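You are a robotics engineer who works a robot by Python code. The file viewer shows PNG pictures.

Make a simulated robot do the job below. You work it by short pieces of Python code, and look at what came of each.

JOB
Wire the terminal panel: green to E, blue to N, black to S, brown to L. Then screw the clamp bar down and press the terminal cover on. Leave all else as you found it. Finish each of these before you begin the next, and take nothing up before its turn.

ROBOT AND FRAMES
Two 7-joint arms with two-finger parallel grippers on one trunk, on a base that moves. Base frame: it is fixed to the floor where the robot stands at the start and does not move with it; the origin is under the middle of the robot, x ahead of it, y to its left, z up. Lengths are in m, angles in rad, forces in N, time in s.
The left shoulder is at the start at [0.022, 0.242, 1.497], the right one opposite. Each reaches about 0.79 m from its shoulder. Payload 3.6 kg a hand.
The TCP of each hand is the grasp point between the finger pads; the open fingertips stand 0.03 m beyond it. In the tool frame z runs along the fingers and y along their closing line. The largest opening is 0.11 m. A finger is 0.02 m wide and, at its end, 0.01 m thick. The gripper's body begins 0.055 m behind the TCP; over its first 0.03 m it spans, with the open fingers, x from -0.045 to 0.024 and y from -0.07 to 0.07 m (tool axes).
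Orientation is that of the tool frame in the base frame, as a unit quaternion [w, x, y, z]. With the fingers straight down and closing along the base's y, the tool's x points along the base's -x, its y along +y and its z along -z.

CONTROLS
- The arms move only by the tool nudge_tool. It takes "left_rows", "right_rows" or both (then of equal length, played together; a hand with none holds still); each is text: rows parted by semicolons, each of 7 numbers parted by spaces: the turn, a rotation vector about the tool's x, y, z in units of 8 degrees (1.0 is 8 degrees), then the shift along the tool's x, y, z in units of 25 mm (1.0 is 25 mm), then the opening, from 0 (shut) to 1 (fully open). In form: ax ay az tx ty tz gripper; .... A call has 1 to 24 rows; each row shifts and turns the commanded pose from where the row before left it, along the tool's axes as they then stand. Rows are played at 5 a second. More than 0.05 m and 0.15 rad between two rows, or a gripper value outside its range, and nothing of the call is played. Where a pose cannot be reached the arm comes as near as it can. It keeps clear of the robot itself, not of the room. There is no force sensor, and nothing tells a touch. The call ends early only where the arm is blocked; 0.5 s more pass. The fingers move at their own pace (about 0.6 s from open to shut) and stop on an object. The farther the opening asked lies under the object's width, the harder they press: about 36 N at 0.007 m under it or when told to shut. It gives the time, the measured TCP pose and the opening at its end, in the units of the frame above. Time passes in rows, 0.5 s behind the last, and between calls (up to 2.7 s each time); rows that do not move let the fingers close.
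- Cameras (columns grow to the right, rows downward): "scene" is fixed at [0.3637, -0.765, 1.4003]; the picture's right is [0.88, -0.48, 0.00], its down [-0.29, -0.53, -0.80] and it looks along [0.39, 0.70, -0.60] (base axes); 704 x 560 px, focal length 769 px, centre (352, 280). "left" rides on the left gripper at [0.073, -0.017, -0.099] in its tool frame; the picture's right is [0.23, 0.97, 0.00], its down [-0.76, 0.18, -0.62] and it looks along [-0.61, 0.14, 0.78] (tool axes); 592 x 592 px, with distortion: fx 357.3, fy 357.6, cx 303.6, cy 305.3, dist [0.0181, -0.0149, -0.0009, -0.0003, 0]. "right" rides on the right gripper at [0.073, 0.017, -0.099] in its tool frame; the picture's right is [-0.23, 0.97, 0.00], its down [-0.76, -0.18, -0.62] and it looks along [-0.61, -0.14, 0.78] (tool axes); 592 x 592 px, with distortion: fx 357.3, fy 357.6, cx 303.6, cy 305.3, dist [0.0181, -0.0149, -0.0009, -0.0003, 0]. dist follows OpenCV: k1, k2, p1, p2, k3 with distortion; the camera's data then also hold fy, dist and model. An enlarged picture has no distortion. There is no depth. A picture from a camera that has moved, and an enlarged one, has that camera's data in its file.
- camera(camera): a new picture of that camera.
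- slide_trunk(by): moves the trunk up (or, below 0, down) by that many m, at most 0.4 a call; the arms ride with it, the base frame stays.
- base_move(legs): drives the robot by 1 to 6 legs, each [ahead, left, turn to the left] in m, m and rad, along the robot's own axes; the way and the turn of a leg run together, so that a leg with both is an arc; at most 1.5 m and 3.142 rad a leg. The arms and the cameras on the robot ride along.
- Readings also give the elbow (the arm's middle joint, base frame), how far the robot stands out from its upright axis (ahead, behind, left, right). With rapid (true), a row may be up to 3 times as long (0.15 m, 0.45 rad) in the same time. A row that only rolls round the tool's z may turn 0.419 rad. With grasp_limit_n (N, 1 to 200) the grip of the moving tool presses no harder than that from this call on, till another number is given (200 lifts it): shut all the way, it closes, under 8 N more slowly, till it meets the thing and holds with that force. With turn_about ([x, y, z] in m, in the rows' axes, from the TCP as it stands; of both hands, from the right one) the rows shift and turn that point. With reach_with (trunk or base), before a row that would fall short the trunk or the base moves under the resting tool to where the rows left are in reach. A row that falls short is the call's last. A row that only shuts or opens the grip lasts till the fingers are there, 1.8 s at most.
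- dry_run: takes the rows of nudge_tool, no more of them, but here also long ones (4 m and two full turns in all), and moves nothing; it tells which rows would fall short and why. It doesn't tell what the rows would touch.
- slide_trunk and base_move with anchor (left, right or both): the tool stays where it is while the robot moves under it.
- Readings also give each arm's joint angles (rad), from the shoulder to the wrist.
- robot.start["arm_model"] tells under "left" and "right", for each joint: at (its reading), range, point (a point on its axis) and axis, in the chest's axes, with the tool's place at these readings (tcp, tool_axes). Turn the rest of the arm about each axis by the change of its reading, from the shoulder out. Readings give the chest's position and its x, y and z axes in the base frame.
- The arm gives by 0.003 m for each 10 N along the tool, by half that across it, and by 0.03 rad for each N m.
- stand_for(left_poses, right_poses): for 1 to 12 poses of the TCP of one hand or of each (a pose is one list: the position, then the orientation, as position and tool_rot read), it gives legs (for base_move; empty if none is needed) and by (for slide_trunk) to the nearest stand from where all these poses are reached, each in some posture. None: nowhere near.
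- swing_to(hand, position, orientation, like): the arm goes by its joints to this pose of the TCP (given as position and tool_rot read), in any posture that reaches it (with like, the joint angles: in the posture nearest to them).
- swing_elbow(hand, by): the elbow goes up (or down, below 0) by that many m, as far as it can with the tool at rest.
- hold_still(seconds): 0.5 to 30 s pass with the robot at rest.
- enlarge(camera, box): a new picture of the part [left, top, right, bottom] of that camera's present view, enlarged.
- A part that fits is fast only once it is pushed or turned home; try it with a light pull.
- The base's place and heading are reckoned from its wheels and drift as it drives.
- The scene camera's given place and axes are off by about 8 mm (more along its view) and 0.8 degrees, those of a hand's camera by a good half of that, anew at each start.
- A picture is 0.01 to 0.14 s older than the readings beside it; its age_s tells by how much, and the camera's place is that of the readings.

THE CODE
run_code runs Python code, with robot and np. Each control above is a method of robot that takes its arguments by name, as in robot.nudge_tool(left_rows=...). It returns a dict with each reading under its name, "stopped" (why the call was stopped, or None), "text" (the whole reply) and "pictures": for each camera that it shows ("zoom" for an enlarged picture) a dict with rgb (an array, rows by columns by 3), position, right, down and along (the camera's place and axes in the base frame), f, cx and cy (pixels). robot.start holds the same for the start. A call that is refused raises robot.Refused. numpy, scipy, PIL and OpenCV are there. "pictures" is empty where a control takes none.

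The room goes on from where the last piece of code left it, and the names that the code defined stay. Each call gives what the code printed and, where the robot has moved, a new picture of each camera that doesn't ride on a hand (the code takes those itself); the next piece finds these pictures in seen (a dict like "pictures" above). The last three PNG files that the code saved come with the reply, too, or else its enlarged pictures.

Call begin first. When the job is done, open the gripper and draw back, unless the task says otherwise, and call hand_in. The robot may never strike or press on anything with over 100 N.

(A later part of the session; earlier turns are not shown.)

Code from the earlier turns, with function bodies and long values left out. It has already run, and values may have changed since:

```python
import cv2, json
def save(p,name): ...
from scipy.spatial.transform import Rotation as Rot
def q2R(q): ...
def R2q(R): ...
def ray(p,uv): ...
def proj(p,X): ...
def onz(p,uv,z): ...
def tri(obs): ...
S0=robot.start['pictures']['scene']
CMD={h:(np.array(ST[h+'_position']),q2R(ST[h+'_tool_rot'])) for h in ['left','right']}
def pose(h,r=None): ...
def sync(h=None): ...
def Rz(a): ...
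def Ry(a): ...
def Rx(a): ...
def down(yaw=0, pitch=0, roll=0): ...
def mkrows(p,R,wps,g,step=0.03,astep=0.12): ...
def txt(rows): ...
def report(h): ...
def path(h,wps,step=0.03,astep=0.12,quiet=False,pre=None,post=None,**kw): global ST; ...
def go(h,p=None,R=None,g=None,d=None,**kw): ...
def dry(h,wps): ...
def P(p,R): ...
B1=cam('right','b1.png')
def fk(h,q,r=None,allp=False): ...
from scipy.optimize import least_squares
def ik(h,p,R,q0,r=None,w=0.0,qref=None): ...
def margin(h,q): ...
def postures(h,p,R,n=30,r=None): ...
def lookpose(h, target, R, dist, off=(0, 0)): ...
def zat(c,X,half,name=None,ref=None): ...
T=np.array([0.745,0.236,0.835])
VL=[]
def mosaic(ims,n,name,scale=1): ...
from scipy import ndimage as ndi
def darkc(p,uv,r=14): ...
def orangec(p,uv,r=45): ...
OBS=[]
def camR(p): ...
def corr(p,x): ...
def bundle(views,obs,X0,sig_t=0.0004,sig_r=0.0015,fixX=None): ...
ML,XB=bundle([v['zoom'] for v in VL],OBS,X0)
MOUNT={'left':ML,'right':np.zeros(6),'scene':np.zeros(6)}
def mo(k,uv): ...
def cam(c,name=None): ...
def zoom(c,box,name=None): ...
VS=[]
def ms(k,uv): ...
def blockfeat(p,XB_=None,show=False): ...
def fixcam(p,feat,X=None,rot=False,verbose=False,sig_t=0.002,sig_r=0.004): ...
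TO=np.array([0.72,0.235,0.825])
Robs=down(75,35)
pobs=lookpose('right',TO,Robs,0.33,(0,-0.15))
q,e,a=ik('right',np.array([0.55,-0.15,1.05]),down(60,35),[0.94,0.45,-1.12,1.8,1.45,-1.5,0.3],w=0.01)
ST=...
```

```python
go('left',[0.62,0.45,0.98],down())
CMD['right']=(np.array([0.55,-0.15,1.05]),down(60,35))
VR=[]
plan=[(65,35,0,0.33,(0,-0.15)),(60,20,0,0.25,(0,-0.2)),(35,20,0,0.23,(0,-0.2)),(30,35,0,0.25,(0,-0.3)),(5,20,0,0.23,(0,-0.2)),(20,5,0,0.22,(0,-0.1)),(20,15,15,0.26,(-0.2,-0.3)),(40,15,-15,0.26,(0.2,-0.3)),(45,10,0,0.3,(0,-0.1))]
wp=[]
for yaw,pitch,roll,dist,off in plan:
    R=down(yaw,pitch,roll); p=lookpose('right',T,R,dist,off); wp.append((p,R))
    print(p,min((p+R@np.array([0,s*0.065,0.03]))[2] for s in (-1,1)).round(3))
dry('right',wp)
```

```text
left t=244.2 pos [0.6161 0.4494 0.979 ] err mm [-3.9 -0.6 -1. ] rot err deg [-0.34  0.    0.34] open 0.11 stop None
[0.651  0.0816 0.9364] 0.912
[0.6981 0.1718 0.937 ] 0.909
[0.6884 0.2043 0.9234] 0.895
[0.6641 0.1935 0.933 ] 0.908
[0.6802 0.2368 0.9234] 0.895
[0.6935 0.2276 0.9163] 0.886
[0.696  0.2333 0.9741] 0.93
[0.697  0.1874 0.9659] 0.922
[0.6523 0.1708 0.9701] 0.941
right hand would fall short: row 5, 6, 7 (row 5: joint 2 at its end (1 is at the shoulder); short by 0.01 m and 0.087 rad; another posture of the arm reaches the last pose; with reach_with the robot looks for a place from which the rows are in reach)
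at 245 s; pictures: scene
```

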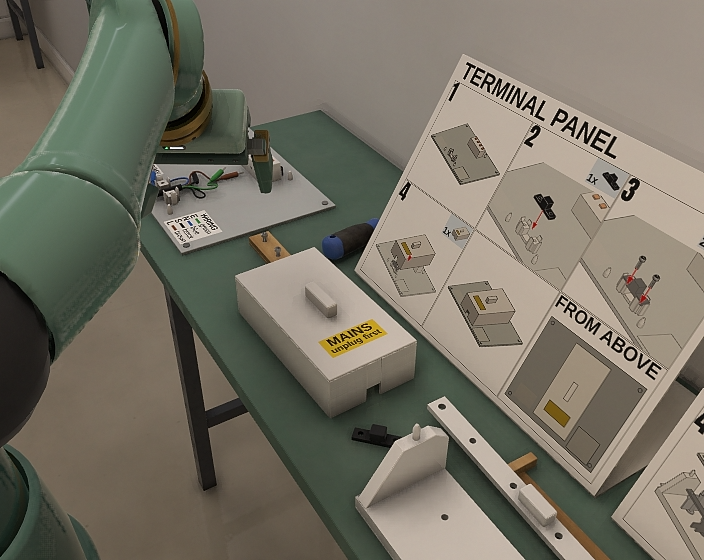

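```python
plan=[(65,35,0,0.33,(0,-0.15)),(60,20,0,0.25,(0,-0.2)),(35,20,0,0.23,(0,-0.2)),(30,35,0,0.25,(0,-0.3)),(40,15,-15,0.26,(0.2,-0.3)),(45,10,0,0.3,(0,-0.1)),(10,20,-10,0.3,(0.3,-0.2)),(70,20,10,0.3,(-0.1,-0.2)),(45,35,10,0.33,(-0.1,-0.15))]
VR=[]
for yaw,pitch,roll,dist,off in plan:
    R=down(yaw,pitch,roll); p=lookpose('right',T,R,dist,off)
    if not go('right',p,R): break
    ST=robot.hold_still(seconds=0.5)
    f=cam('right'); z=zat('right',T+[0.01,0,0.005],0.06/dist*357,ref=f)
    VR.append(dict(full=f,zoom=z,pose=pose('right'),cmd=CMD['right'],st=ST))
def mark(p,pts,col=(255,0,0),r=5):
    im=(p['rgb'] if isinstance(p,dict) else p).copy()
    for uv in pts: cv2.drawMarker(im,(int(round(uv[0])),int(round(uv[1]))),col,cv2.MARKER_CROSS,2*r,1)
    return im
FR=[blockfeat(v['zoom']) for v in VR]
mosaic([mark(v['zoom'],f.values(),(0,255,255)) for v,f in zip(VR,FR)],3,'m.png',0.8)
```

```text
right t=250.7 pos [0.6525 0.0833 0.9358] err mm [ 1.5  1.7 -0.6] rot err deg [-0.12 -0.1  -0.13] open 0.1102 stop None
right t=254.4 pos [0.6985 0.1691 0.9364] err mm [ 0.4 -2.7 -0.6] rot err deg [-0.23  0.18  0.06] open 0.1102 stop None
right t=258.7 pos [0.6882 0.2035 0.9238] err mm [-0.2 -0.8  0.4] rot err deg [-0.15  0.02 -0.03] open 0.1102 stop None
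right t=262.2 pos [0.6643 0.1929 0.9349] err mm [ 0.2 -0.6  1.9] rot err deg [-0.18 -0.12 -0.04] open 0.1102 stop None
right t=265.9 pos [0.6977 0.1867 0.9669] err mm [ 0.7 -0.7  1. ] rot err deg [ 0.02  0.22 -0.3 ] open 0.1102 stop None
right t=269.5 pos [0.6528 0.1721 0.9701] err mm [ 0.5  1.3 -0. ] rot err deg [-0.09 -0.23  0.18] open 0.1102 stop None
right t=273.4 pos [0.6259 0.1734 0.9644] err mm [-0.4  0.6 -0.6] rot err deg [ 0.33 -0.01 -0.22] open 0.1102 stop None
right t=279.0 pos [0.6947 0.1379 0.9776] err mm [-1.1  0.7  0.7] rot err deg [-0.21  0.14  0.28] open 0.1102 stop None
right t=282.9 pos [0.6068 0.1242 0.9438] err mm [-0.9 -0.6 -1.3] rot err deg [ 0.12 -0.05 -0.1 ] open 0.1102 stop None
at 285 s; pictures: scene, m.png
```

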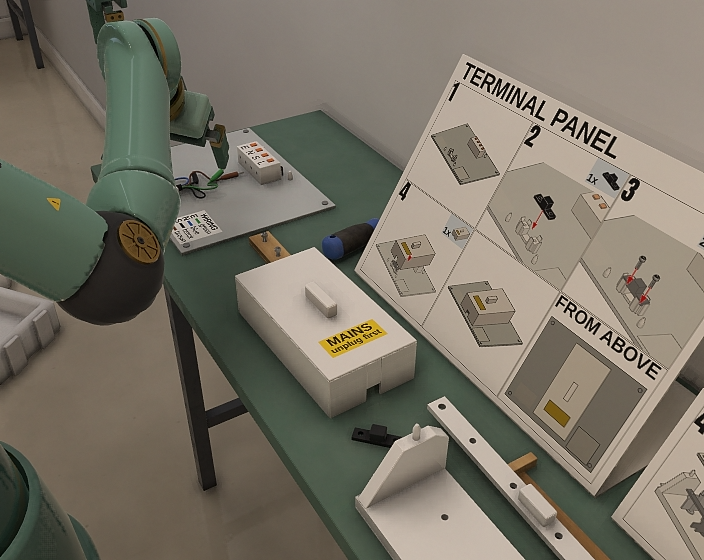

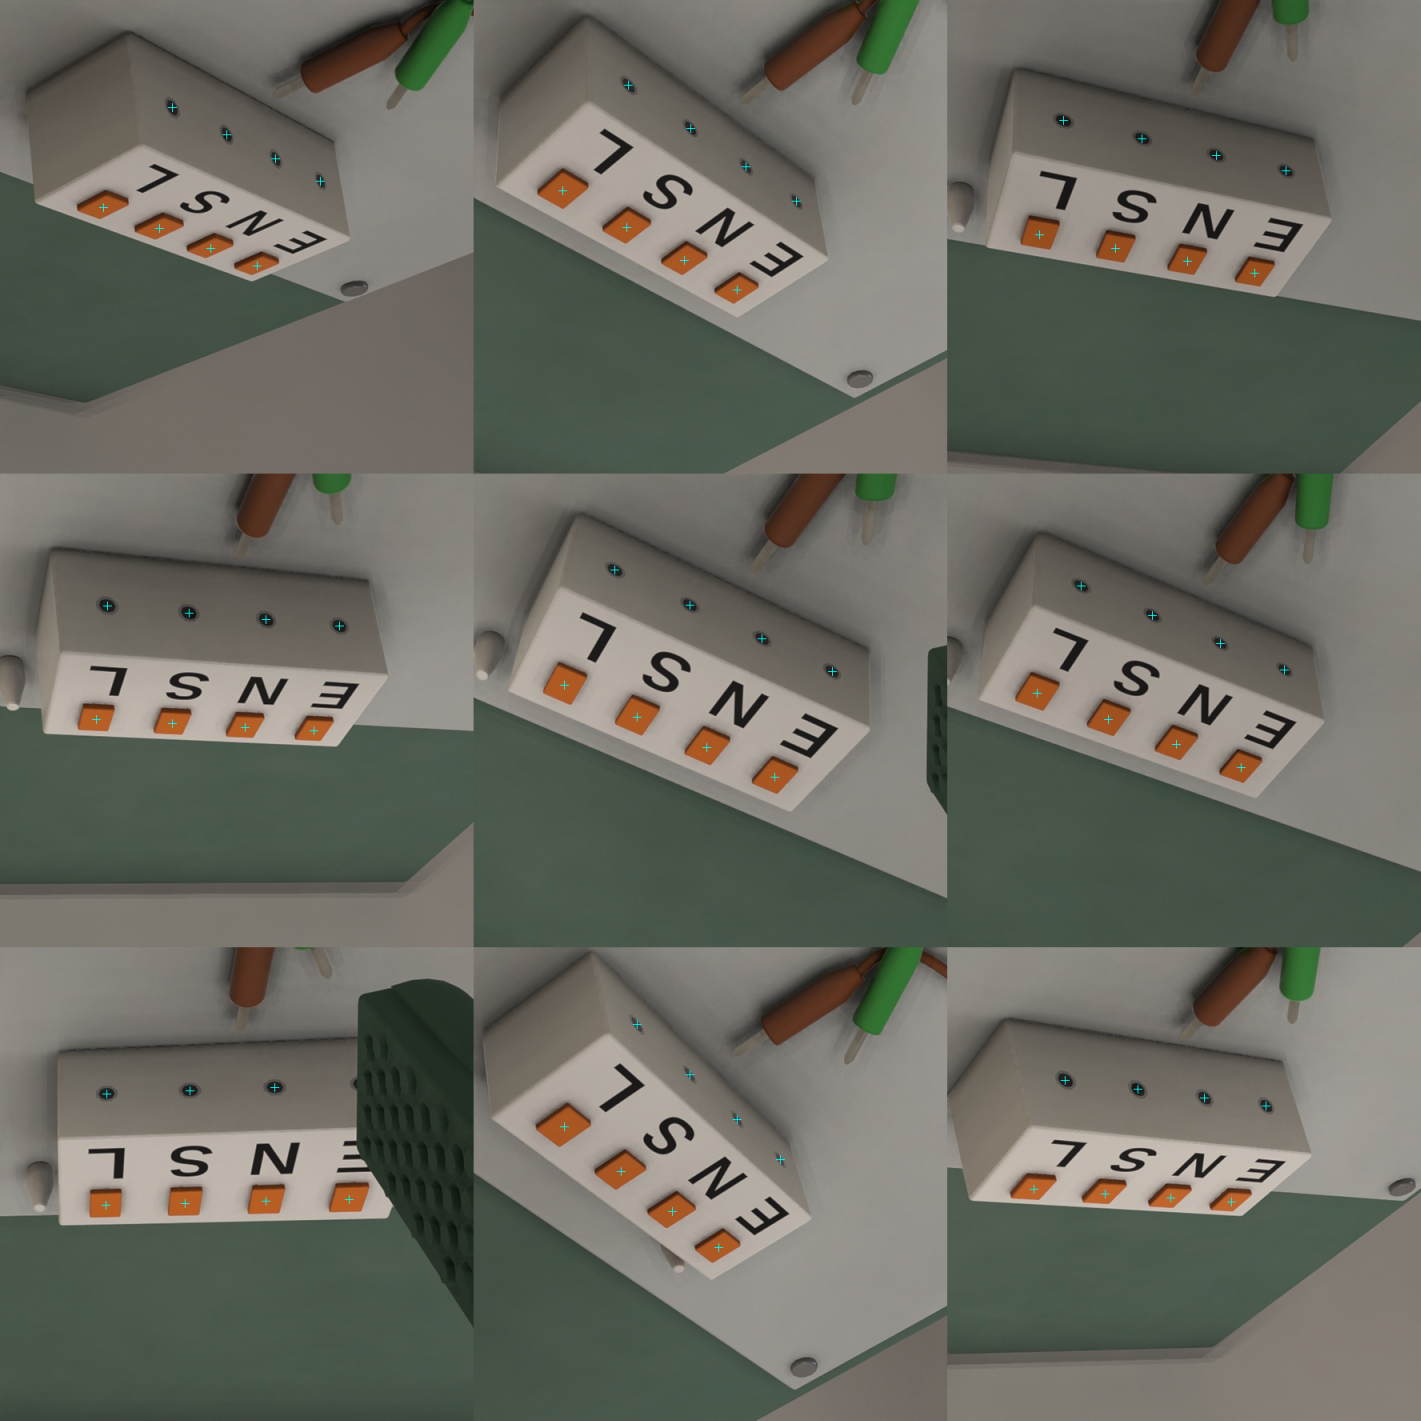

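```python
def uncorr(p,x):
    R2=camR(p); R=R2@Rot.from_rotvec(x[3:6]).as_matrix().T
    q=dict(p); q['position']=np.array(p['position'])-R@x[:3]; q['right'],q['down'],q['along']=R.T; return q
views=[(0,v['zoom']) for v in VL]+[(1,v['zoom']) for v in VR]+[(0,uncorr(v['zoom'],ML)) for v in VS]
obs=list(OBS)+[(9+k,j,uv) for k,f in enumerate(FR) for j,uv in f.items()]
sad=[[(197,292),(824,355),(208,828),(785,879)],[(396,337),(978,263),(330,956),(973,916)],[(34,163),(666,379),(151,651),(626,786)],[(575,287),(1078,110),(476,1016),(1152,893)]]
for j,pts in enumerate(sad):
    for k,p in enumerate(pts): obs.append((18+k,8+j,ms(k,p)[1]))
X0=np.vstack([XB,[[0.6141,0.2139,0.82],[0.6135,0.2497,0.82],[0.6008,0.1842,0.82],[0.5983,0.2787,0.82]]])
def bundle2(views,obs,X0,sig_t=0.0005,sig_r=0.0012,pitch=None):
    nv=len(views); nX=len(X0)
    by=[[(j,uv) for kk,j,uv in obs if kk==k] for k in range(nv)]
    def f(x):
        X=x[12:12+3*nX].reshape(-1,3); D=x[12+3*nX:].reshape(-1,6); M=x[:12].reshape(2,6)
        r=[(proj(corr(views[k][1],M[views[k][0]]+D[k]),X[[j for j,_ in by[k]]])-np.array([u for _,u in by[k]])).ravel()/(0.4 if k<18 else 1.0) for k in range(nv)]
        ex=[] if pitch is None else [(np.linalg.norm(X[3]-X[0])-3*pitch)/2e-5]
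        return np.r_[np.concatenate(r),(D[:,:3]/sig_t).ravel(),(D[:,3:]/sig_r).ravel(),M[:,:3].ravel()/0.003,M[:,3:].ravel()/0.006,ex]
    s=least_squares(f,np.r_[np.zeros(12),np.ravel(X0),np.zeros(6*nv)],x_scale=1e-3)
    x=s.x; sd=np.sqrt(np.diag(np.linalg.inv(s.jac.T@s.jac))); print('cost',s.cost)
    for i in (0,6): print('mount',x[i:i+3]*1000,np.degrees(x[i+3:i+6]),'sd',sd[i:i+3]*1000,np.degrees(sd[i+3:i+6]))
    D=x[12+3*nX:].reshape(-1,6); print('rms per view',D[:,:3].std(0)*1000,np.degrees(D[:,3:].std(0)),'X sd',sd[12:15]*1000)
    X=x[12:12+3*nX].reshape(-1,3); print(X,np.linalg.norm(X[3]-X[0])/3)
    return x[:6],x[6:12],X,D
a=bundle2(views,obs,X0); b=bundle2(views,obs,X0,pitch=0.02)
print(np.c_[b[3][:,:3]*1000,np.degrees(b[3][:,3:])].round(2))
```

```text
cost 38.01172871882789
mount [-2.9013  2.1217  0.5521] [-0.2076  0.1547 -0.176 ] sd [0.5635 0.603  0.7107] [0.0909 0.1254 0.1273]
mount [0.2428 2.9543 3.8009] [0.0815 0.1349 0.299 ] sd [0.6428 0.7236 0.7965] [0.0946 0.1294 0.1199]
rms per view [0.4445 0.3233 0.3308] [0.0292 0.0347 0.0252] X sd [0.3237 0.3186 0.6668]
[[0.7479 0.205  0.8219]
 [0.7474 0.2249 0.8219]
 [0.7468 0.2448 0.8218]
 [0.7463 0.2647 0.8218]
 [0.7721 0.2057 0.8375]
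 [0.7716 0.2256 0.8375]
 [0.771  0.2455 0.8375]
 [0.7705 0.2654 0.8375]
 [0.6143 0.2139 0.8205]
 [0.6136 0.2495 0.8202]
 [0.6011 0.1843 0.8209]
 [0.5984 0.2782 0.8207]] 0.01993341293815677
cost 38.531250619984654
mount [-2.8704  2.1491  0.0243] [-0.2073  0.1479 -0.1725] sd [0.5638 0.6032 0.4878] [0.0908 0.1251 0.1272]
mount [0.1966 2.9296 3.1352] [0.078  0.1314 0.3003] sd [0.6425 0.7242 0.4576] [0.0945 0.1292 0.1199]
rms per view [0.4497 0.3065 0.3531] [0.0279 0.035  0.0252] X sd [0.3173 0.3095 0.6098]
[[0.748  0.2049 0.8216]
 [0.7474 0.2249 0.8216]
 [0.7469 0.2449 0.8216]
 [0.7464 0.2649 0.8215]
 [0.7723 0.2056 0.8373]
 [0.7717 0.2256 0.8373]
 [0.7712 0.2456 0.8373]
 [0.7706 0.2656 0.8372]
 [0.6143 0.2138 0.8205]
 [0.6136 0.2495 0.8202]
 [0.601  0.1842 0.8208]
 [0.5983 0.2783 0.8206]] 0.019999307149520116
[[-0.64 -0.35 -0.14  0.03 -0.05 -0.  ]
 [-0.46  0.15  0.01 -0.01 -0.04  0.05]
 [ 0.33 -0.28  0.5   0.01  0.03  0.01]
 [ 0.01  0.03  0.18 -0.    0.01 -0.01]
 [ 0.11  0.64  0.06 -0.05  0.    0.01]
 [ 0.45 -0.37 -0.14  0.03  0.03  0.02]
 [-0.12  0.12 -0.02 -0.01 -0.   -0.03]
 [ 0.12 -0.27 -0.18  0.02  0.02 -0.03]
 [ 0.06  0.35 -0.3  -0.04  0.01 -0.01]
 [-1.21 -0.22 -0.53  0.01 -0.11  0.01]
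 [ 0.33  0.29  0.44 -0.03  0.01  0.03]
 [ 0.45  0.02  0.29 -0.01  0.04  0.01]
 [ 0.17 -0.52  0.67  0.05  0.03 -0.06]
 [ 0.2  -0.25 -0.03  0.02 -0.    0.03]
 [ 0.18 -0.13  0.19  0.02  0.02 -0.03]
 [-0.39  0.09 -0.63  0.   -0.02  0.03]
 [ 0.05  0.65  0.09 -0.08 -0.01  0.01]
 [ 0.22  0.14 -0.41  0.01  0.04 -0.03]
 [-0.9   0.24 -0.5  -0.   -0.04 -0.04]
 [ 0.1  -0.22 -0.18  0.02 -0.    0.01]
 [ 0.75 -0.12  0.08  0.01  0.04  0.01]
 [ 0.11  0.13  0.62 -0.02  0.   -0.01]]
at 285 s; pictures: none, as the robot has not moved
```

```python
MOUNT['left'],MOUNT['right']=b[0],b[1]; XB=b[2][:8].copy(); XS=b[2][8:].copy()
HOLE=dict(L=XB[0],S=XB[1],N=XB[2],E=XB[3]); ZP=0.8055
YAWP=np.degrees(np.arctan2(XB[0][0]-XB[3][0],XB[3][1]-XB[0][1])); print(YAWP)
Robs=down(75,35); pobs=lookpose('right',TO,Robs,0.33,(0,-0.15))
go('right',pobs,Robs)
go('left',[0.69,0.24,0.885],down(YAWP),g=0.2)
ST=robot.hold_still(seconds=0.5); report('left')
fr=cam('right','a.png'); zr=zat('right',[0.71,0.24,0.835],75,ref=fr)
fl=cam('left'); zl=zat('left',[0.70,0.24,0.82],120,ref=fl)
mosaic([zl,zr],2,'m.png')
```

```text
1.5678518896734268
right t=289.9 pos [0.6549 0.0663 0.924 ] err mm [ 0.6 -0.3 -2.4] rot err deg [ 0.09 -0.15  0.05] open 0.1102 stop None
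left t=292.5 pos [0.6886 0.236  0.8835] err mm [-1.4 -4.  -1.5] rot err deg [-0.35  0.34 -0.31] open 0.0217 stop None
left t=293.4 pos [0.6885 0.2352 0.8828] err mm [-1.5 -4.8 -2.2] rot err deg [-0.46  0.22 -0.31] open 0.0217 stop None
at 296 s; pictures: scene, a.png, m.png
```

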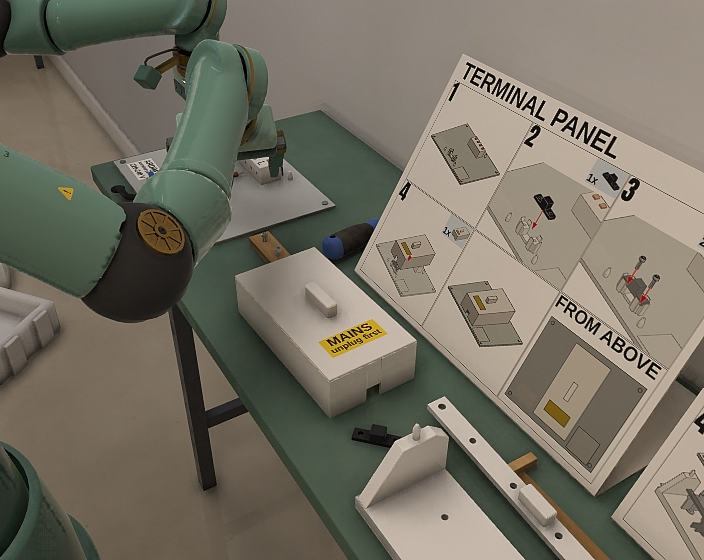

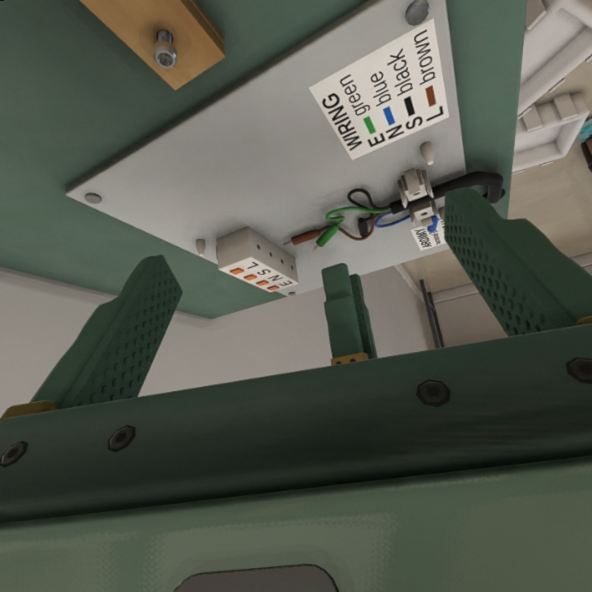

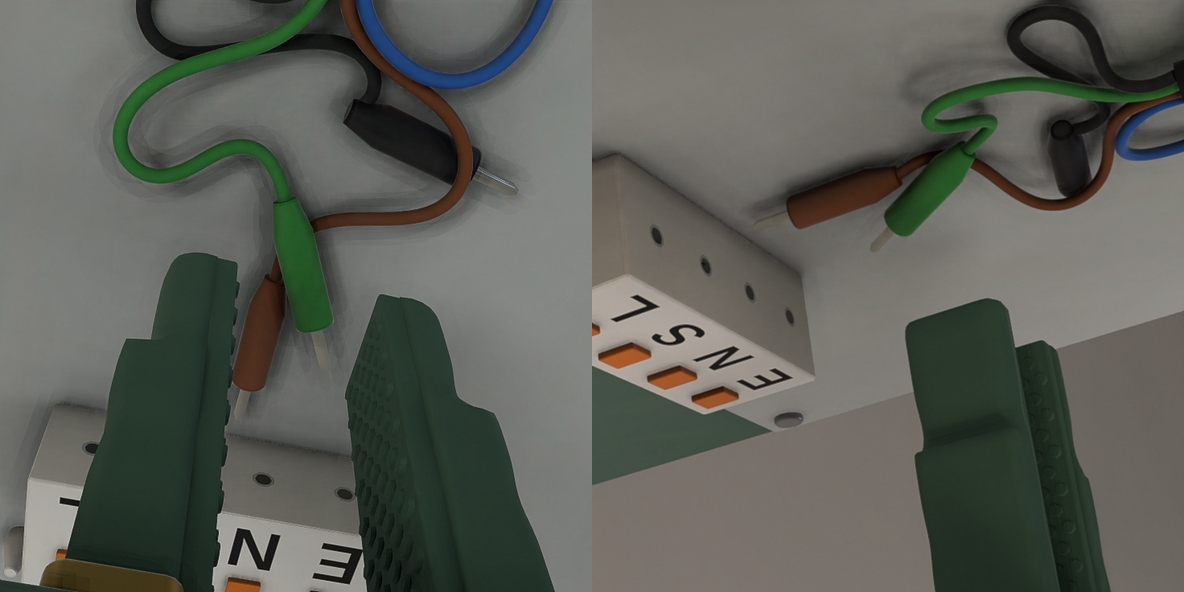

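```python
zl2=zl; zr2=fixcam(zr,blockfeat(zr),verbose=True)
o=np.array([592,0])
def t2(a,b): return tri([(zl2,a),(zr2,np.array(b)-o)])
gt=t2((326,371),(873,249)); gf=t2((315,325),(897,226)); gb=t2((285,201),(969,148))
print(gt,gf,gb,np.linalg.norm(gt[0]-gf[0]),np.linalg.norm(gb[0]-gf[0]))
bt=t2((239,420),(755,226)); bf=t2((249,384),(793,213)); bb=t2((274,278),(899,174))
print(bt,bf,bb,np.linalg.norm(bt[0]-bf[0]),np.linalg.norm(bb[0]-bf[0]))
p,R=pose('left')
for s in (-1,1):
  for x in (-0.01,0.01):
    for y in (0.011,0.021):
        X=p+R@[x,s*y,0.03]; print(x,s*y,proj(zl2,X)[0].round(),(proj(zr2,X)[0]+o).round())
def flip(p):
    q=dict(p); H,W=p['rgb'].shape[:2]
    q['rgb']=p['rgb'][::-1,::-1].copy(); q['right']=-np.array(p['right']); q['down']=-np.array(p['down']); q['cx']=W-1-p['cx']; q['cy']=H-1-p['cy']
    if p.get('dist') is not None: q['dist']=np.array(p['dist'])*[1,1,-1,-1,1]
    return q
```

```text
fix 7 pts, shift mm [-0.21 -0.1   0.42] rms px 0.15
(array([0.7167, 0.2517, 0.8178]), array([0.0004, 0.0004])) (array([0.7075, 0.2464, 0.8165]), array([0.0001, 0.0001])) (array([0.6843, 0.2338, 0.8108]), array([0.0006, 0.0006])) 0.01064414483672022 0.02702707626187202
(array([0.74  , 0.2371, 0.8097]), array([0.0006, 0.0006])) (array([0.7296, 0.2371, 0.8097]), array([0.0004, 0.0004])) (array([0.7019, 0.236 , 0.8099]), array([0.0004, 0.0004])) 0.010402511931563437 0.027747107226101082
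-0.01 -0.011 [210. 357.] [920. 330.]
-0.01 -0.021 [152. 345.] [900. 317.]
0.01 -0.011 [233. 251.] [1009.  303.]
0.01 -0.021 [170. 237.] [991. 288.]
-0.01 0.011 [333. 382.] [959. 358.]
-0.01 0.021 [388. 393.] [975. 370.]
0.01 0.011 [366. 280.] [1043.  333.]
0.01 0.021 [425. 293.] [1058.  345.]
at 296 s; pictures: none, as the robot has not moved
```

```python
def cmask(im,col):
    im=cv2.GaussianBlur(im,(0,0),0.8).astype(float); r,g,b=im[...,0],im[...,1],im[...,2]
    if col=='green': m=(g>1.35*r)&(g>1.4*b)&(g>30)
    elif col=='blue': m=(b>1.5*r)&(b>1.2*g)&(b>35)
    elif col=='brown': m=(r>1.35*g)&(r>1.6*b)&(r>30)&(r<135)
    else: m=(im.max(2)<52)&(np.abs(g-r)<9)
    return m
def sdf(m): return ndi.distance_transform_edt(~m)-ndi.distance_transform_edt(m)
def adir(yaw,pit): 
    y,p=np.radians([yaw,pit]); return np.array([np.cos(p)*np.cos(y),np.cos(p)*np.sin(y),np.sin(p)])
def sil(p,F,a,smax=0.027):
    v=F-a*0.012-p['position']; v/=np.linalg.norm(v); n=np.cross(a,v); n/=np.linalg.norm(n); w=np.cross(n,a)
    s=np.arange(0.001,smax,0.002); r=np.where(s<0.019,0.004,0.004-(s-0.019)/0.009*0.0016)
    pts=[F-np.outer(s,a)+sg*np.outer(r,n) for sg in (-1,1)]
    th=np.linspace(0.3,np.pi-0.3,9); sg=-np.sign(a@v)*np.sign(w@v)
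    pts.append(F+0.0038*(np.outer(np.cos(th),n)+sg*np.outer(np.sin(th),w)))
    return np.vstack(pts)
def fitfer(ps,col,F0,yaw,pit,smax=0.027):
    D=[sdf(cmask(p['rgb'],col)) for p in ps]
    def f(x):
        a=adir(x[3],x[4]); out=[]
        for p,d in zip(ps,D):
            uv=proj(p,sil(p,x[:3]/1000,a,smax)); sc=p['f']/np.linalg.norm(x[:3]/1000-p['position'])/1000
            out.append(ndi.map_coordinates(d,[uv[:,1],uv[:,0]],order=1,mode='nearest')/sc)
        return np.concatenate(out)
    x=np.r_[np.array(F0)*1000,yaw,pit]
    for loss,fs in (('soft_l1',1.0),('cauchy',0.25)):
        s=least_squares(f,x,loss=loss,f_scale=fs,diff_step=None,x_scale=[1,1,1,3,3]); x=s.x
    return x[:3]/1000,x[3],x[4],np.median(np.abs(s.fun))
def drawfer(p,F,yaw,pit,col=(255,255,0),im=None):
    a=adir(yaw,pit); im=p['rgb'].copy() if im is None else im
    for uv in proj(p,sil(p,F,a)): cv2.circle(im,tuple(int(round(t)) for t in uv),1,col,-1)
    return mark(im,proj(p,F+a*0.0102),(255,0,0),4)
def two(X,hl=100,hr=60,fixl=False):
    l=flip(zat('left',X,hl)); r=flip(zat('right',X,hr))
    ft=blockfeat(r)
    if len(ft)>=3: r=fixcam(r,ft)
    if fixl:
        ft=blockfeat(l)
        if len(ft)>=3: l=fixcam(l,ft)
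    return l,r
G=(gf[0],28,12)
for i in range(6):
    l,r=two([0.715,0.24,0.818],110,65)
    G=fitfer([l,r],'green',*G[:3]); Br=fitfer([l,r],'brown',bf[0],0,0)
    print('green',G[0],np.round(G[1:],2),'brown',Br[0],np.round(Br[1:],2))
mosaic([drawfer(l,*G[:3]),drawfer(r,*G[:3])],2,'m.png')
```

```text
green [0.7077 0.2465 0.8158] [29.41  9.89  0.17] brown [0.7287 0.2367 0.81  ] [ 1.86 -1.55  0.38]
green [0.7077 0.2464 0.8159] [29.32  9.76  0.14] brown [0.7287 0.2365 0.8105] [ 0.17 -0.25  0.31]
green [0.7077 0.2464 0.8159] [29.35  9.82  0.16] brown [0.7289 0.2366 0.8101] [ 0.84 -2.02  0.42]
green [0.7077 0.2466 0.8158] [29.36 10.01  0.15] brown [0.7289 0.2366 0.8102] [ 0.18 -0.76  0.39]
green [0.7077 0.2465 0.8158] [29.31 10.02  0.17] brown [0.7288 0.2368 0.81  ] [ 1.82 -1.51  0.36]
green [0.7075 0.2464 0.8158] [29.09 10.08  0.19] brown [0.7289 0.2366 0.8102] [ 0.23 -0.92  0.43]
at 316 s; pictures: m.png
```

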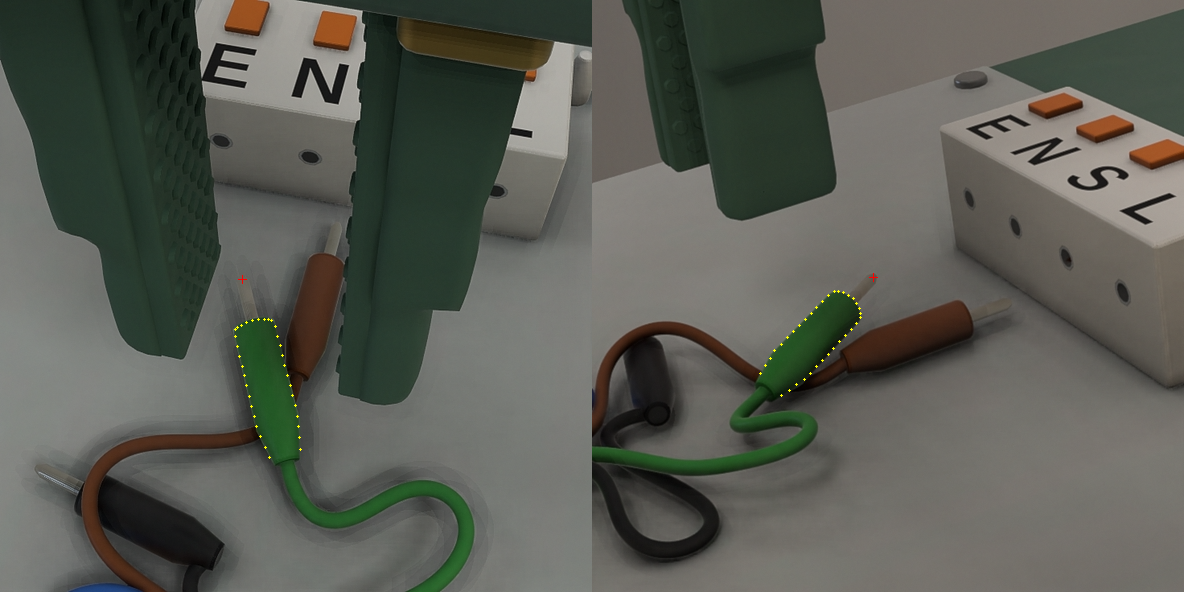

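```python
NOM={}
for h,V in (('left',[(v['zoom'],v['pose']) for v in VL]+[(uncorr(v['zoom'],ML),v['pose']) for v in VS]),('right',[(v['zoom'],v['pose']) for v in VR])):
    ts=np.array([R.T@(z['position']-p) for z,(p,R) in V]); Rs=Rot.from_matrix([R.T@camR(z) for z,(p,R) in V])
    print(h,ts.mean(0),ts.std(0),Rs.mean().as_matrix().T,np.degrees((Rs*Rs.mean().inv()).as_rotvec()).std(0))
    NOM[h]=(np.array([0.073,-0.017 if h=='left' else 0.017,-0.099]),Rs.mean().as_matrix())
def toolfrom(h,p,flipped=True):
    q=dict(p)
    if flipped: q['right']=-np.array(p['right']); q['down']=-np.array(p['down'])
    q=uncorr(q,MOUNT[h]); R=camR(q)@NOM[h][1].T
    return q['position']-R@NOM[h][0],R
def drawfing(p,tp,w,im=None,col=(0,255,255),hw=0.01):
    im=p['rgb'].copy() if im is None else im; t,R=tp
    for s in (-1,1):
        for z in (0.03,0.02):
            c=np.array([t+R@[x,s*(w/2+y),z] for x,y in ((-hw,0),(hw,0),(hw,0.01),(-hw,0.01))])
            cv2.polylines(im,[np.round(proj(p,c)*8).astype(np.int32)],True,col,1,cv2.LINE_AA,3)
    return im
go('left',[0.69,0.205,0.865],down(YAWP),g=0.2); ST=robot.hold_still(seconds=0.5)
l,r=two([0.715,0.22,0.83],110,65,fixl=True); tp=toolfrom('left',l); print(tp[0],pose('left')[0],ST['left_opening'])
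mosaic([drawfing(l,tp,ST['left_opening']),drawfing(r,tp,ST['left_opening'])],2,'m.png')
```

```text
left [ 0.0736 -0.0166 -0.098 ] [0.0008 0.0005 0.0008] [[ 0.2279  0.9737 -0.0001]
 [-0.7615  0.1781 -0.6232]
 [-0.6068  0.1421  0.7821]] [0.1132 0.0983 0.0891]
right [ 0.0733  0.0175 -0.0972] [0.0005 0.0008 0.0007] [[-0.2274  0.9738  0.0008]
 [-0.7613 -0.1772 -0.6237]
 [-0.6073 -0.1424  0.7816]] [0.0911 0.0651 0.0848]
left t=319.8 pos [0.6889 0.203  0.8657] err mm [-1.1 -2.   0.7] rot err deg [-0.35  0.11 -0.19] open 0.0217 stop None
[0.689  0.2021 0.8653] [0.6888 0.2031 0.8658] 0.0217
at 324 s; pictures: scene, m.png
```

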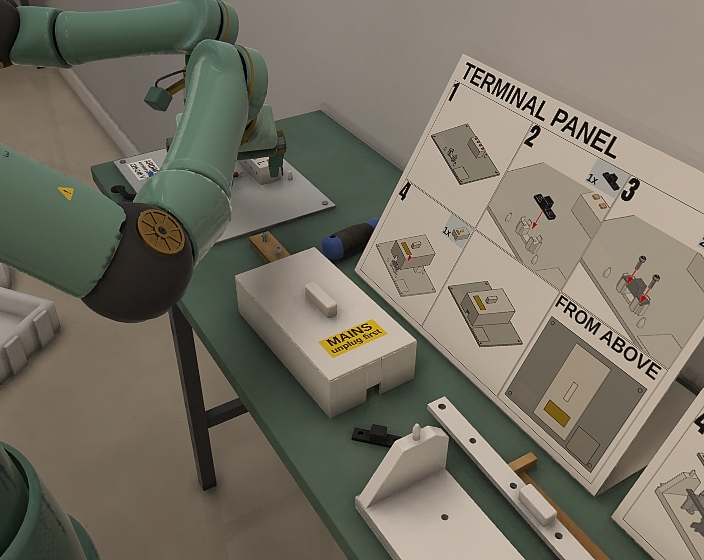

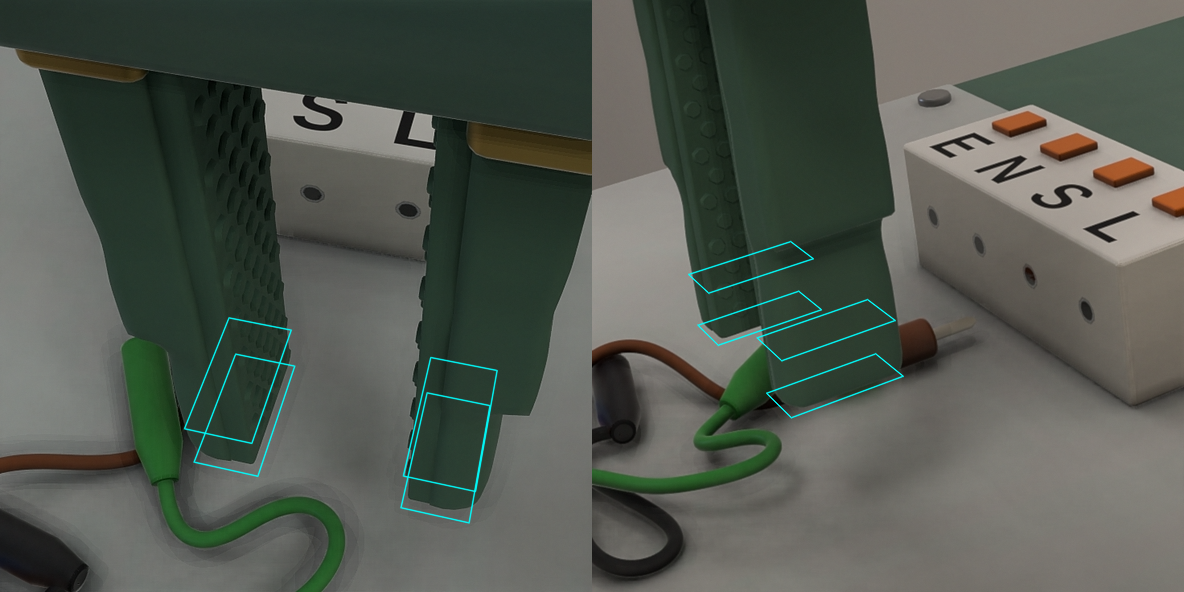

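```python
NOM['left']=(np.array([0.0733,-0.0168,-0.098]),NOM['left'][1]); NOM['right']=(np.array([0.0733,0.0172,-0.0978]),NOM['right'][1])
def grasppose(F,yaw,pit,s=0.0115,depth=0.003,roll=0):
    R=down(yaw,pit,roll); return F-adir(yaw,pit)*s-R[:,2]*(0.03-depth),R
def resync(h,tp=None):
    p=pose(h)[0] if tp is None else tp[0]
    CMD[h]=(np.array(p),pose(h)[1])
def wait(s=0.5):
    global ST
    ST=robot.hold_still(seconds=s)
resync('left',tp)
pg,Rg=grasppose(*G[:3],depth=0.0025)
path('left',[(pg+[0,0,0.03],Rg,0.14),(pg-Rg[:,2]*0.012,Rg,0.14)],step=0.015); wait()
l,r=two([0.712,0.245,0.822],110,65,fixl=False); tp=toolfrom('left',l); print(tp[0],pose('left')[0],CMD['left'][0],blockfeat(l).keys())
mosaic([drawfing(l,tp,ST['left_opening'],drawfer(l,*G[:3])),drawfing(r,tp,ST['left_opening'],drawfer(r,*G[:3]))],2,'m.png')
```

```text
left t=328.7 pos [0.6921 0.2417 0.8527] err mm [0.5 4.2 0. ] rot err deg [ 0.26 -0.18  0.25] open 0.0158 stop None
[0.6921 0.2414 0.8531] [0.6925 0.2409 0.8523] [0.6916 0.2375 0.8527] dict_keys([6, 1])
at 332 s; pictures: scene, m.png
```

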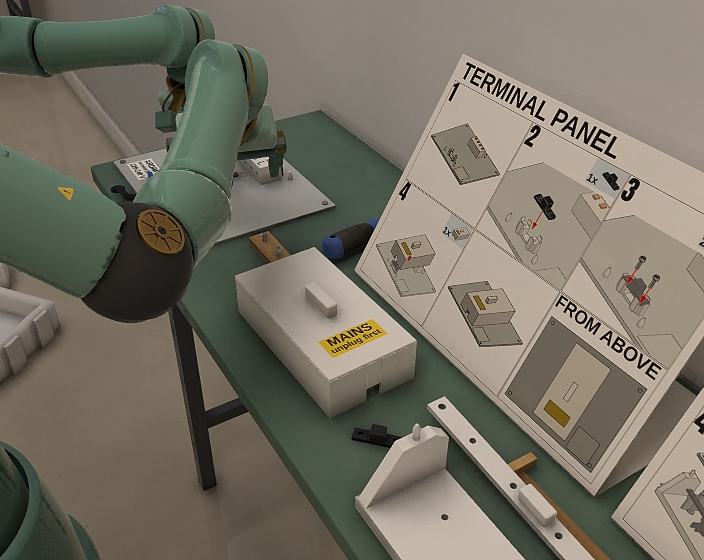

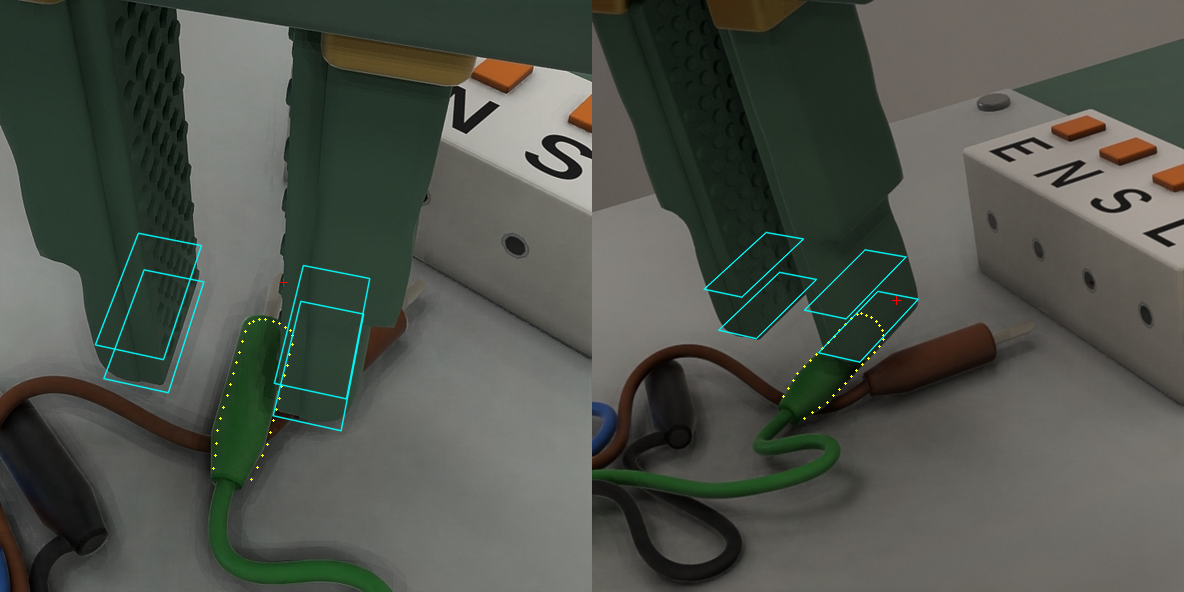

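```python
def fitfer1(p,col,F0,yaw,pit,smax=0.027):
    D=sdf(cmask(p['rgb'],col)); sc=p['f']/np.linalg.norm(F0-p['position'])/1000
    def f(x):
        uv=proj(p,sil(p,np.r_[x[:2]/1000,F0[2]],adir(x[2],pit),smax))
        return ndi.map_coordinates(D,[uv[:,1],uv[:,0]],order=1,mode='nearest')/sc
    x=np.r_[F0[:2]*1000,yaw]
    for loss,fs in (('soft_l1',1.0),('cauchy',0.25)):
        s=least_squares(f,x,loss=loss,f_scale=fs,x_scale=[1,1,3]); x=s.x
    return np.r_[x[:2]/1000,F0[2]],x[2],pit,np.median(np.abs(s.fun))
for it in range(3):
    l=flip(zat('left',G[0],100)); tp=toolfrom('left',l)
    G1=fitfer1(l,'green',*G[:3]); pg,Rg=grasppose(*G1[:3],depth=0.0025)
    d=pg-Rg[:,2]*0.010-tp[0]; print(G1,(d*1000).round(1))
    if it<2: go('left',d=d,step=0.002); wait()
l,r=two([0.712,0.245,0.822],110,65,fixl=False); tp=toolfrom('left',l)
mosaic([drawfing(l,tp,ST['left_opening'],drawfer(l,*G1[:3])),drawfing(r,tp,ST['left_opening'],drawfer(r,*G[:3]))],2,'m.png')
```

```text
(array([0.7075, 0.2473, 0.8158]), np.float64(29.738855384672455), np.float64(10.077945647109821), np.float64(0.20966910795415925)) [-0.1 -3.1 -2.4]
left t=337.8 pos [0.6916 0.2378 0.8488] err mm [ 0.1  3.4 -1.5] rot err deg [ 0.26 -0.18  0.25] open 0.0158 stop None
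(array([0.7088, 0.2478, 0.8158]), np.float64(29.62613526700103), np.float64(10.077945647109821), np.float64(0.1466776516797769)) [0.9 0.1 0.5]
left t=340.8 pos [0.6929 0.2375 0.8509] err mm [0.5 3.  0.1] rot err deg [ 0.26 -0.18  0.25] open 0.0158 stop None
(array([0.7073, 0.2467, 0.8158]), np.float64(29.252287076402727), np.float64(10.077945647109821), np.float64(0.15586902657010607)) [-1.2 -0.2  1.1]
at 346 s; pictures: scene, m.png
```

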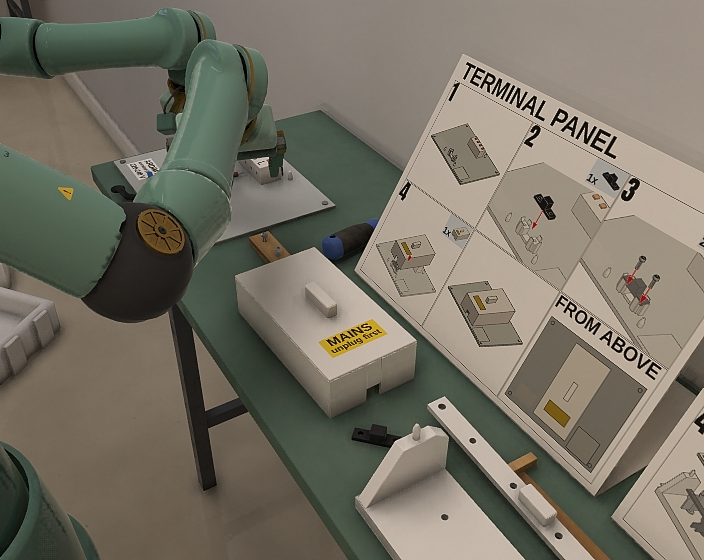

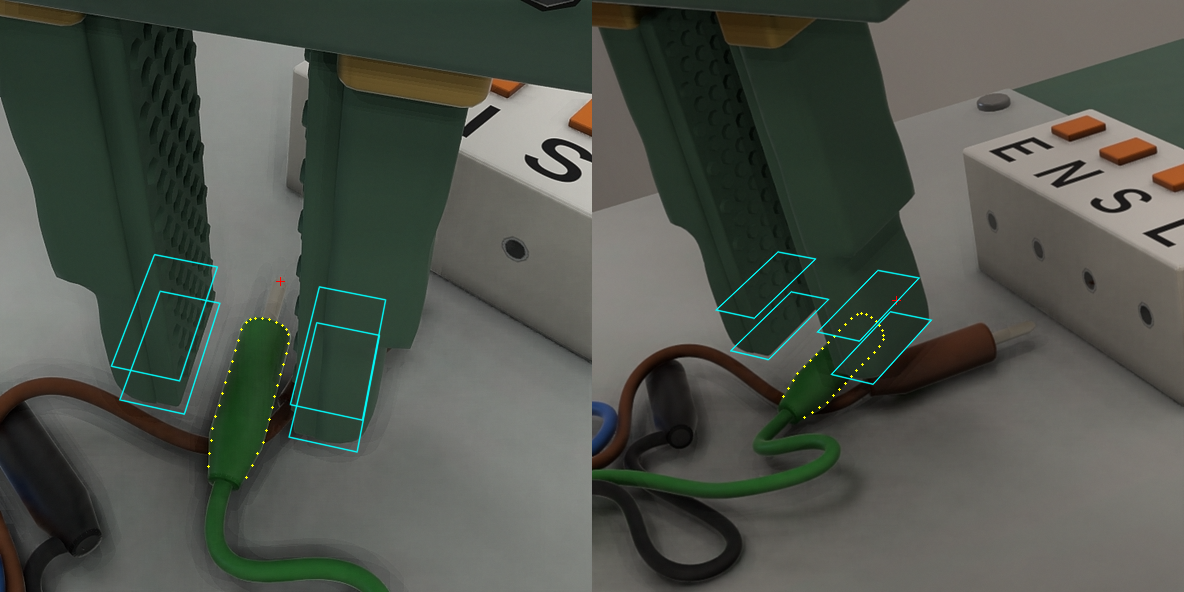

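```python
def tgo(h,d,**kw): return go(h,d=CMD[h][1]@np.array(d,float),**kw)
tgo('left',[0.0003,0,0.010],step=0.002); wait()
l,r=two([0.705,0.245,0.818],90,55,fixl=False); tp=toolfrom('left',l); print(tp[0],pg)
mosaic([l,r],2,'m.png')
```

```text
left t=350.2 pos [0.6937 0.2389 0.8419] err mm [0.  3.7 1. ] rot err deg [ 0.2  -0.43  0.24] open 0.0158 stop None
[0.6924 0.2361 0.8425] [0.6932 0.2388 0.8409]
at 354 s; pictures: scene, m.png
```

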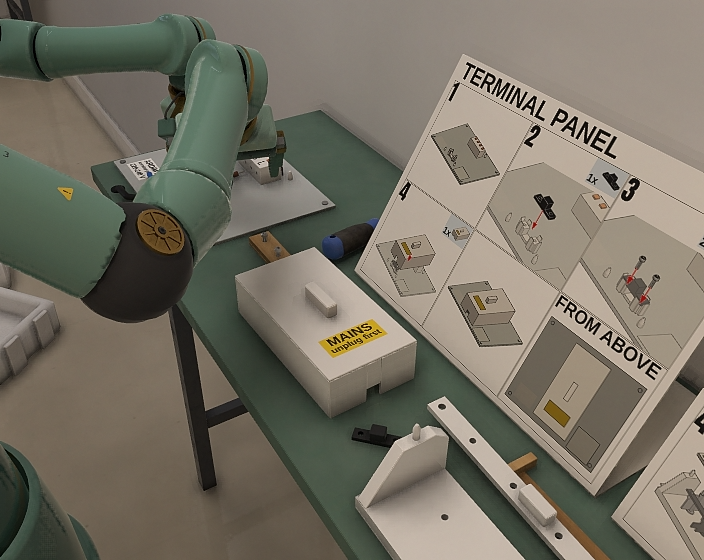

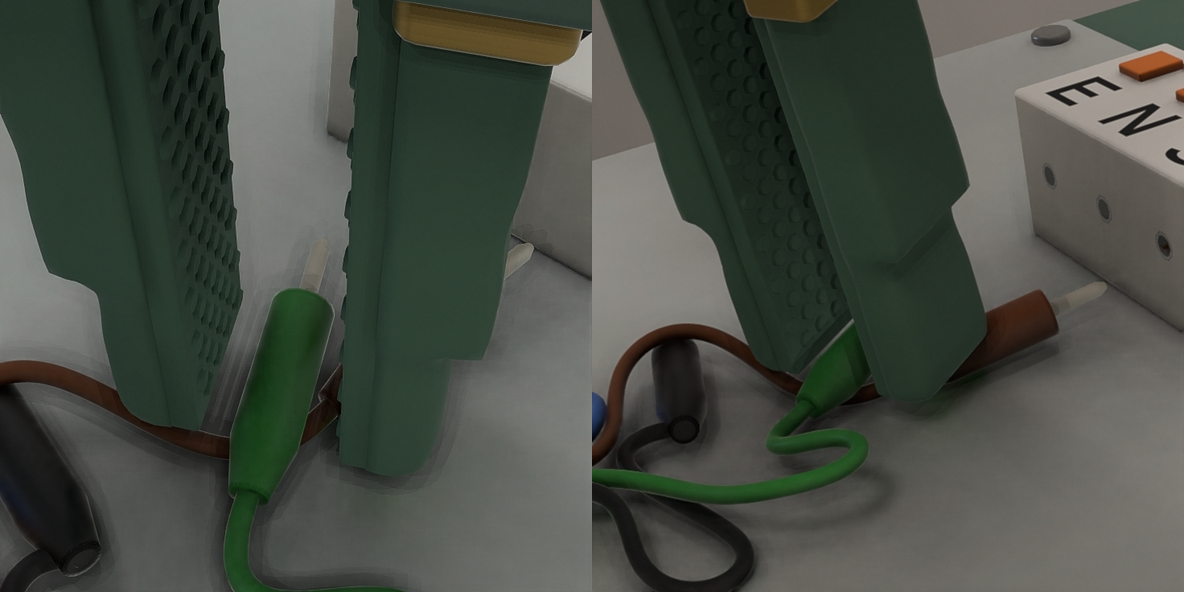

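```python
go('left',g=0.0,grasp_limit_n=20); wait()
l,r=two([0.705,0.245,0.818],90,55,fixl=False)
mosaic([l,r],2,'m.png'); report('left')
```

```text
left t=357.9 pos [0.6941 0.2384 0.8419] err mm [0.4 3.2 1. ] rot err deg [ 0.24 -0.66  0.45] open 0.0071 stop None
left t=358.8 pos [0.6941 0.2385 0.8419] err mm [0.4 3.3 1. ] rot err deg [ 0.24 -0.66  0.45] open 0.0071 stop None
at 361 s; pictures: scene, m.png
```

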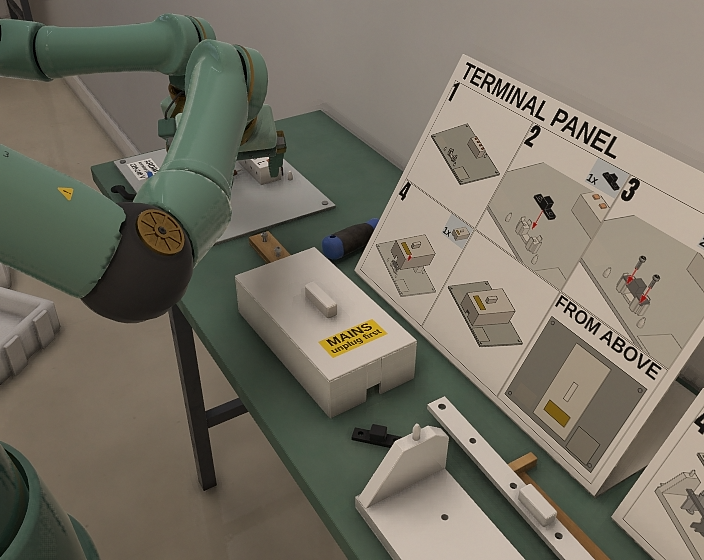

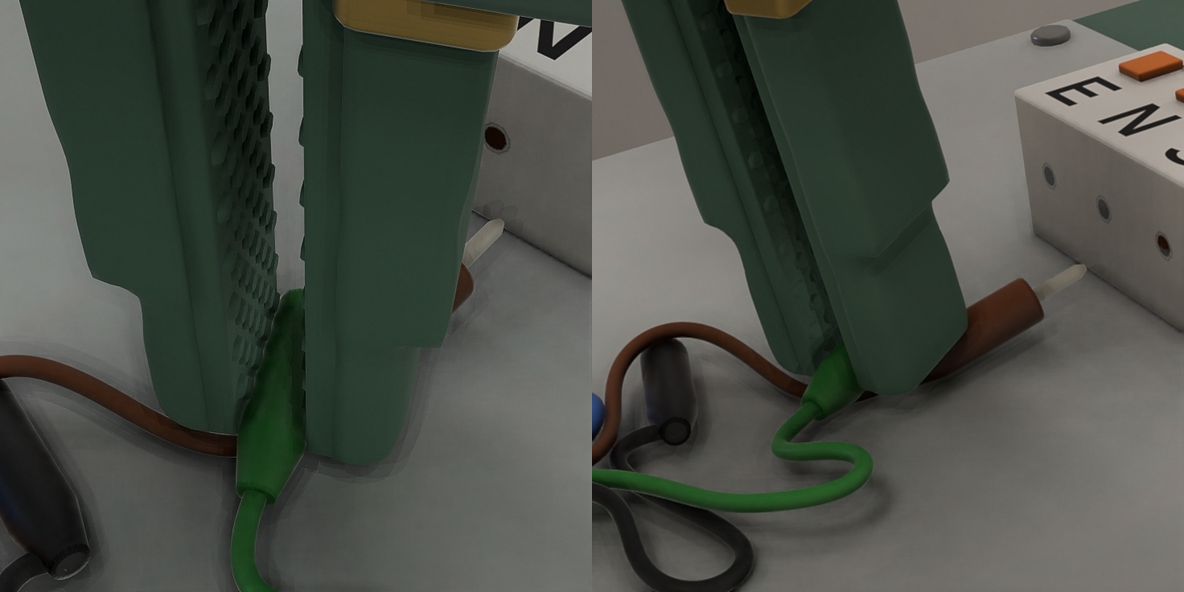

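```python
go('left',d=[0,0,0.015],step=0.003); wait()
l,r=two([0.705,0.245,0.825],90,55,fixl=False)
mosaic([l,r],2,'m.png'); report('left')
```

```text
left t=366.0 pos [0.6936 0.2387 0.8542] err mm [-0.1  3.5 -1.7] rot err deg [ 0.28 -0.29  0.36] open 0.007 stop None
left t=366.9 pos [0.6936 0.2386 0.8541] err mm [-0.1  3.4 -1.8] rot err deg [ 0.28 -0.29  0.36] open 0.007 stop None
at 369 s; pictures: scene, m.png
```

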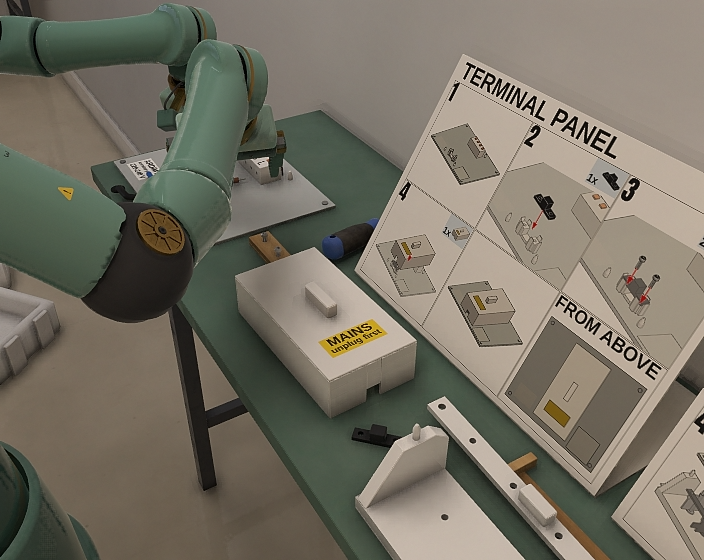

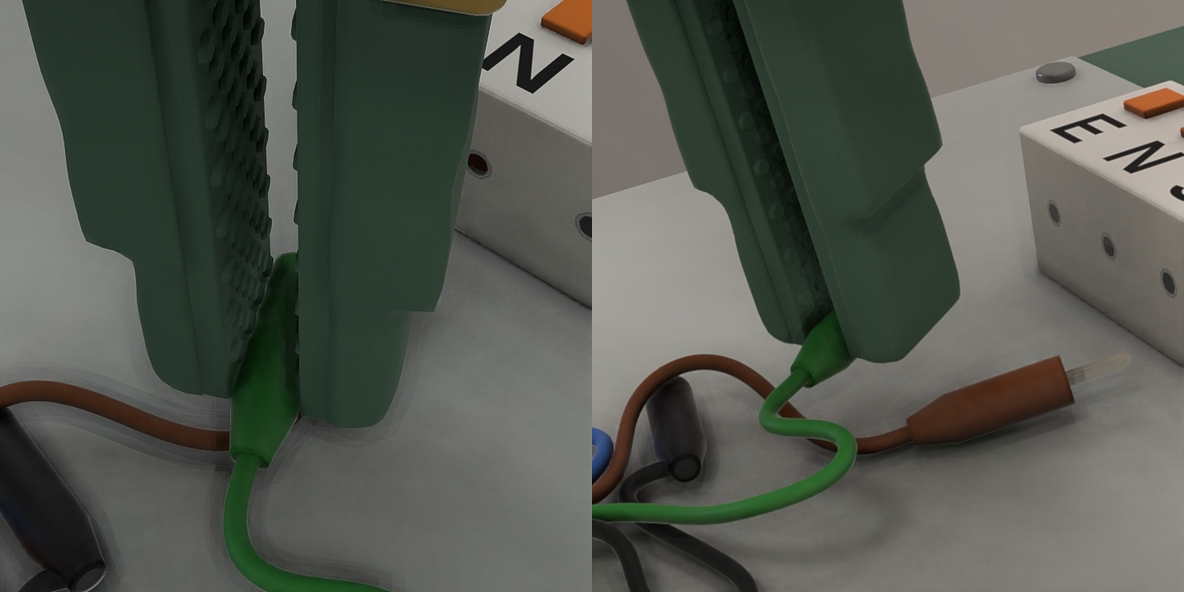

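```python
resync('left'); CMD['left']=(np.array([0.6937,0.2386,0.8552]),CMD['left'][1])
AX=adir(YAWP,0); LAT=np.array([-AX[1],AX[0],0]); UP=np.array([0,0,1.])
PT=np.array([-0.0217,0,0.028])
Ri=down(YAWP)
go('left',HOLE['E']-AX*0.012+UP*0.003-Ri@PT,Ri,step=0.004,astep=0.05); wait()
l,r=two([0.735,0.255,0.825],100,45,fixl=True); print(blockfeat(l).keys(),blockfeat(r).keys())
tp=toolfrom('left',l); print(tp[0])
mosaic([mark(l,proj(l,XB)),mark(r,proj(r,np.vstack([XB,tp[0]+tp[1]@PT])))],2,'m.png'); report('left')
```

```text
left t=375.2 pos [0.7115 0.2622 0.8533] err mm [-1.2 -1.7  0.8] rot err deg [ 0.11  0.23 -0.08] open 0.0071 stop None
dict_keys([5]) dict_keys([6, 7, 0, 1, 2, 3])
[0.7123 0.2629 0.8536]
left t=376.0 pos [0.712  0.2621 0.8528] err mm [-0.7 -1.8  0.3] rot err deg [-0.    0.23  0.04] open 0.007 stop None
at 379 s; pictures: scene, m.png
```

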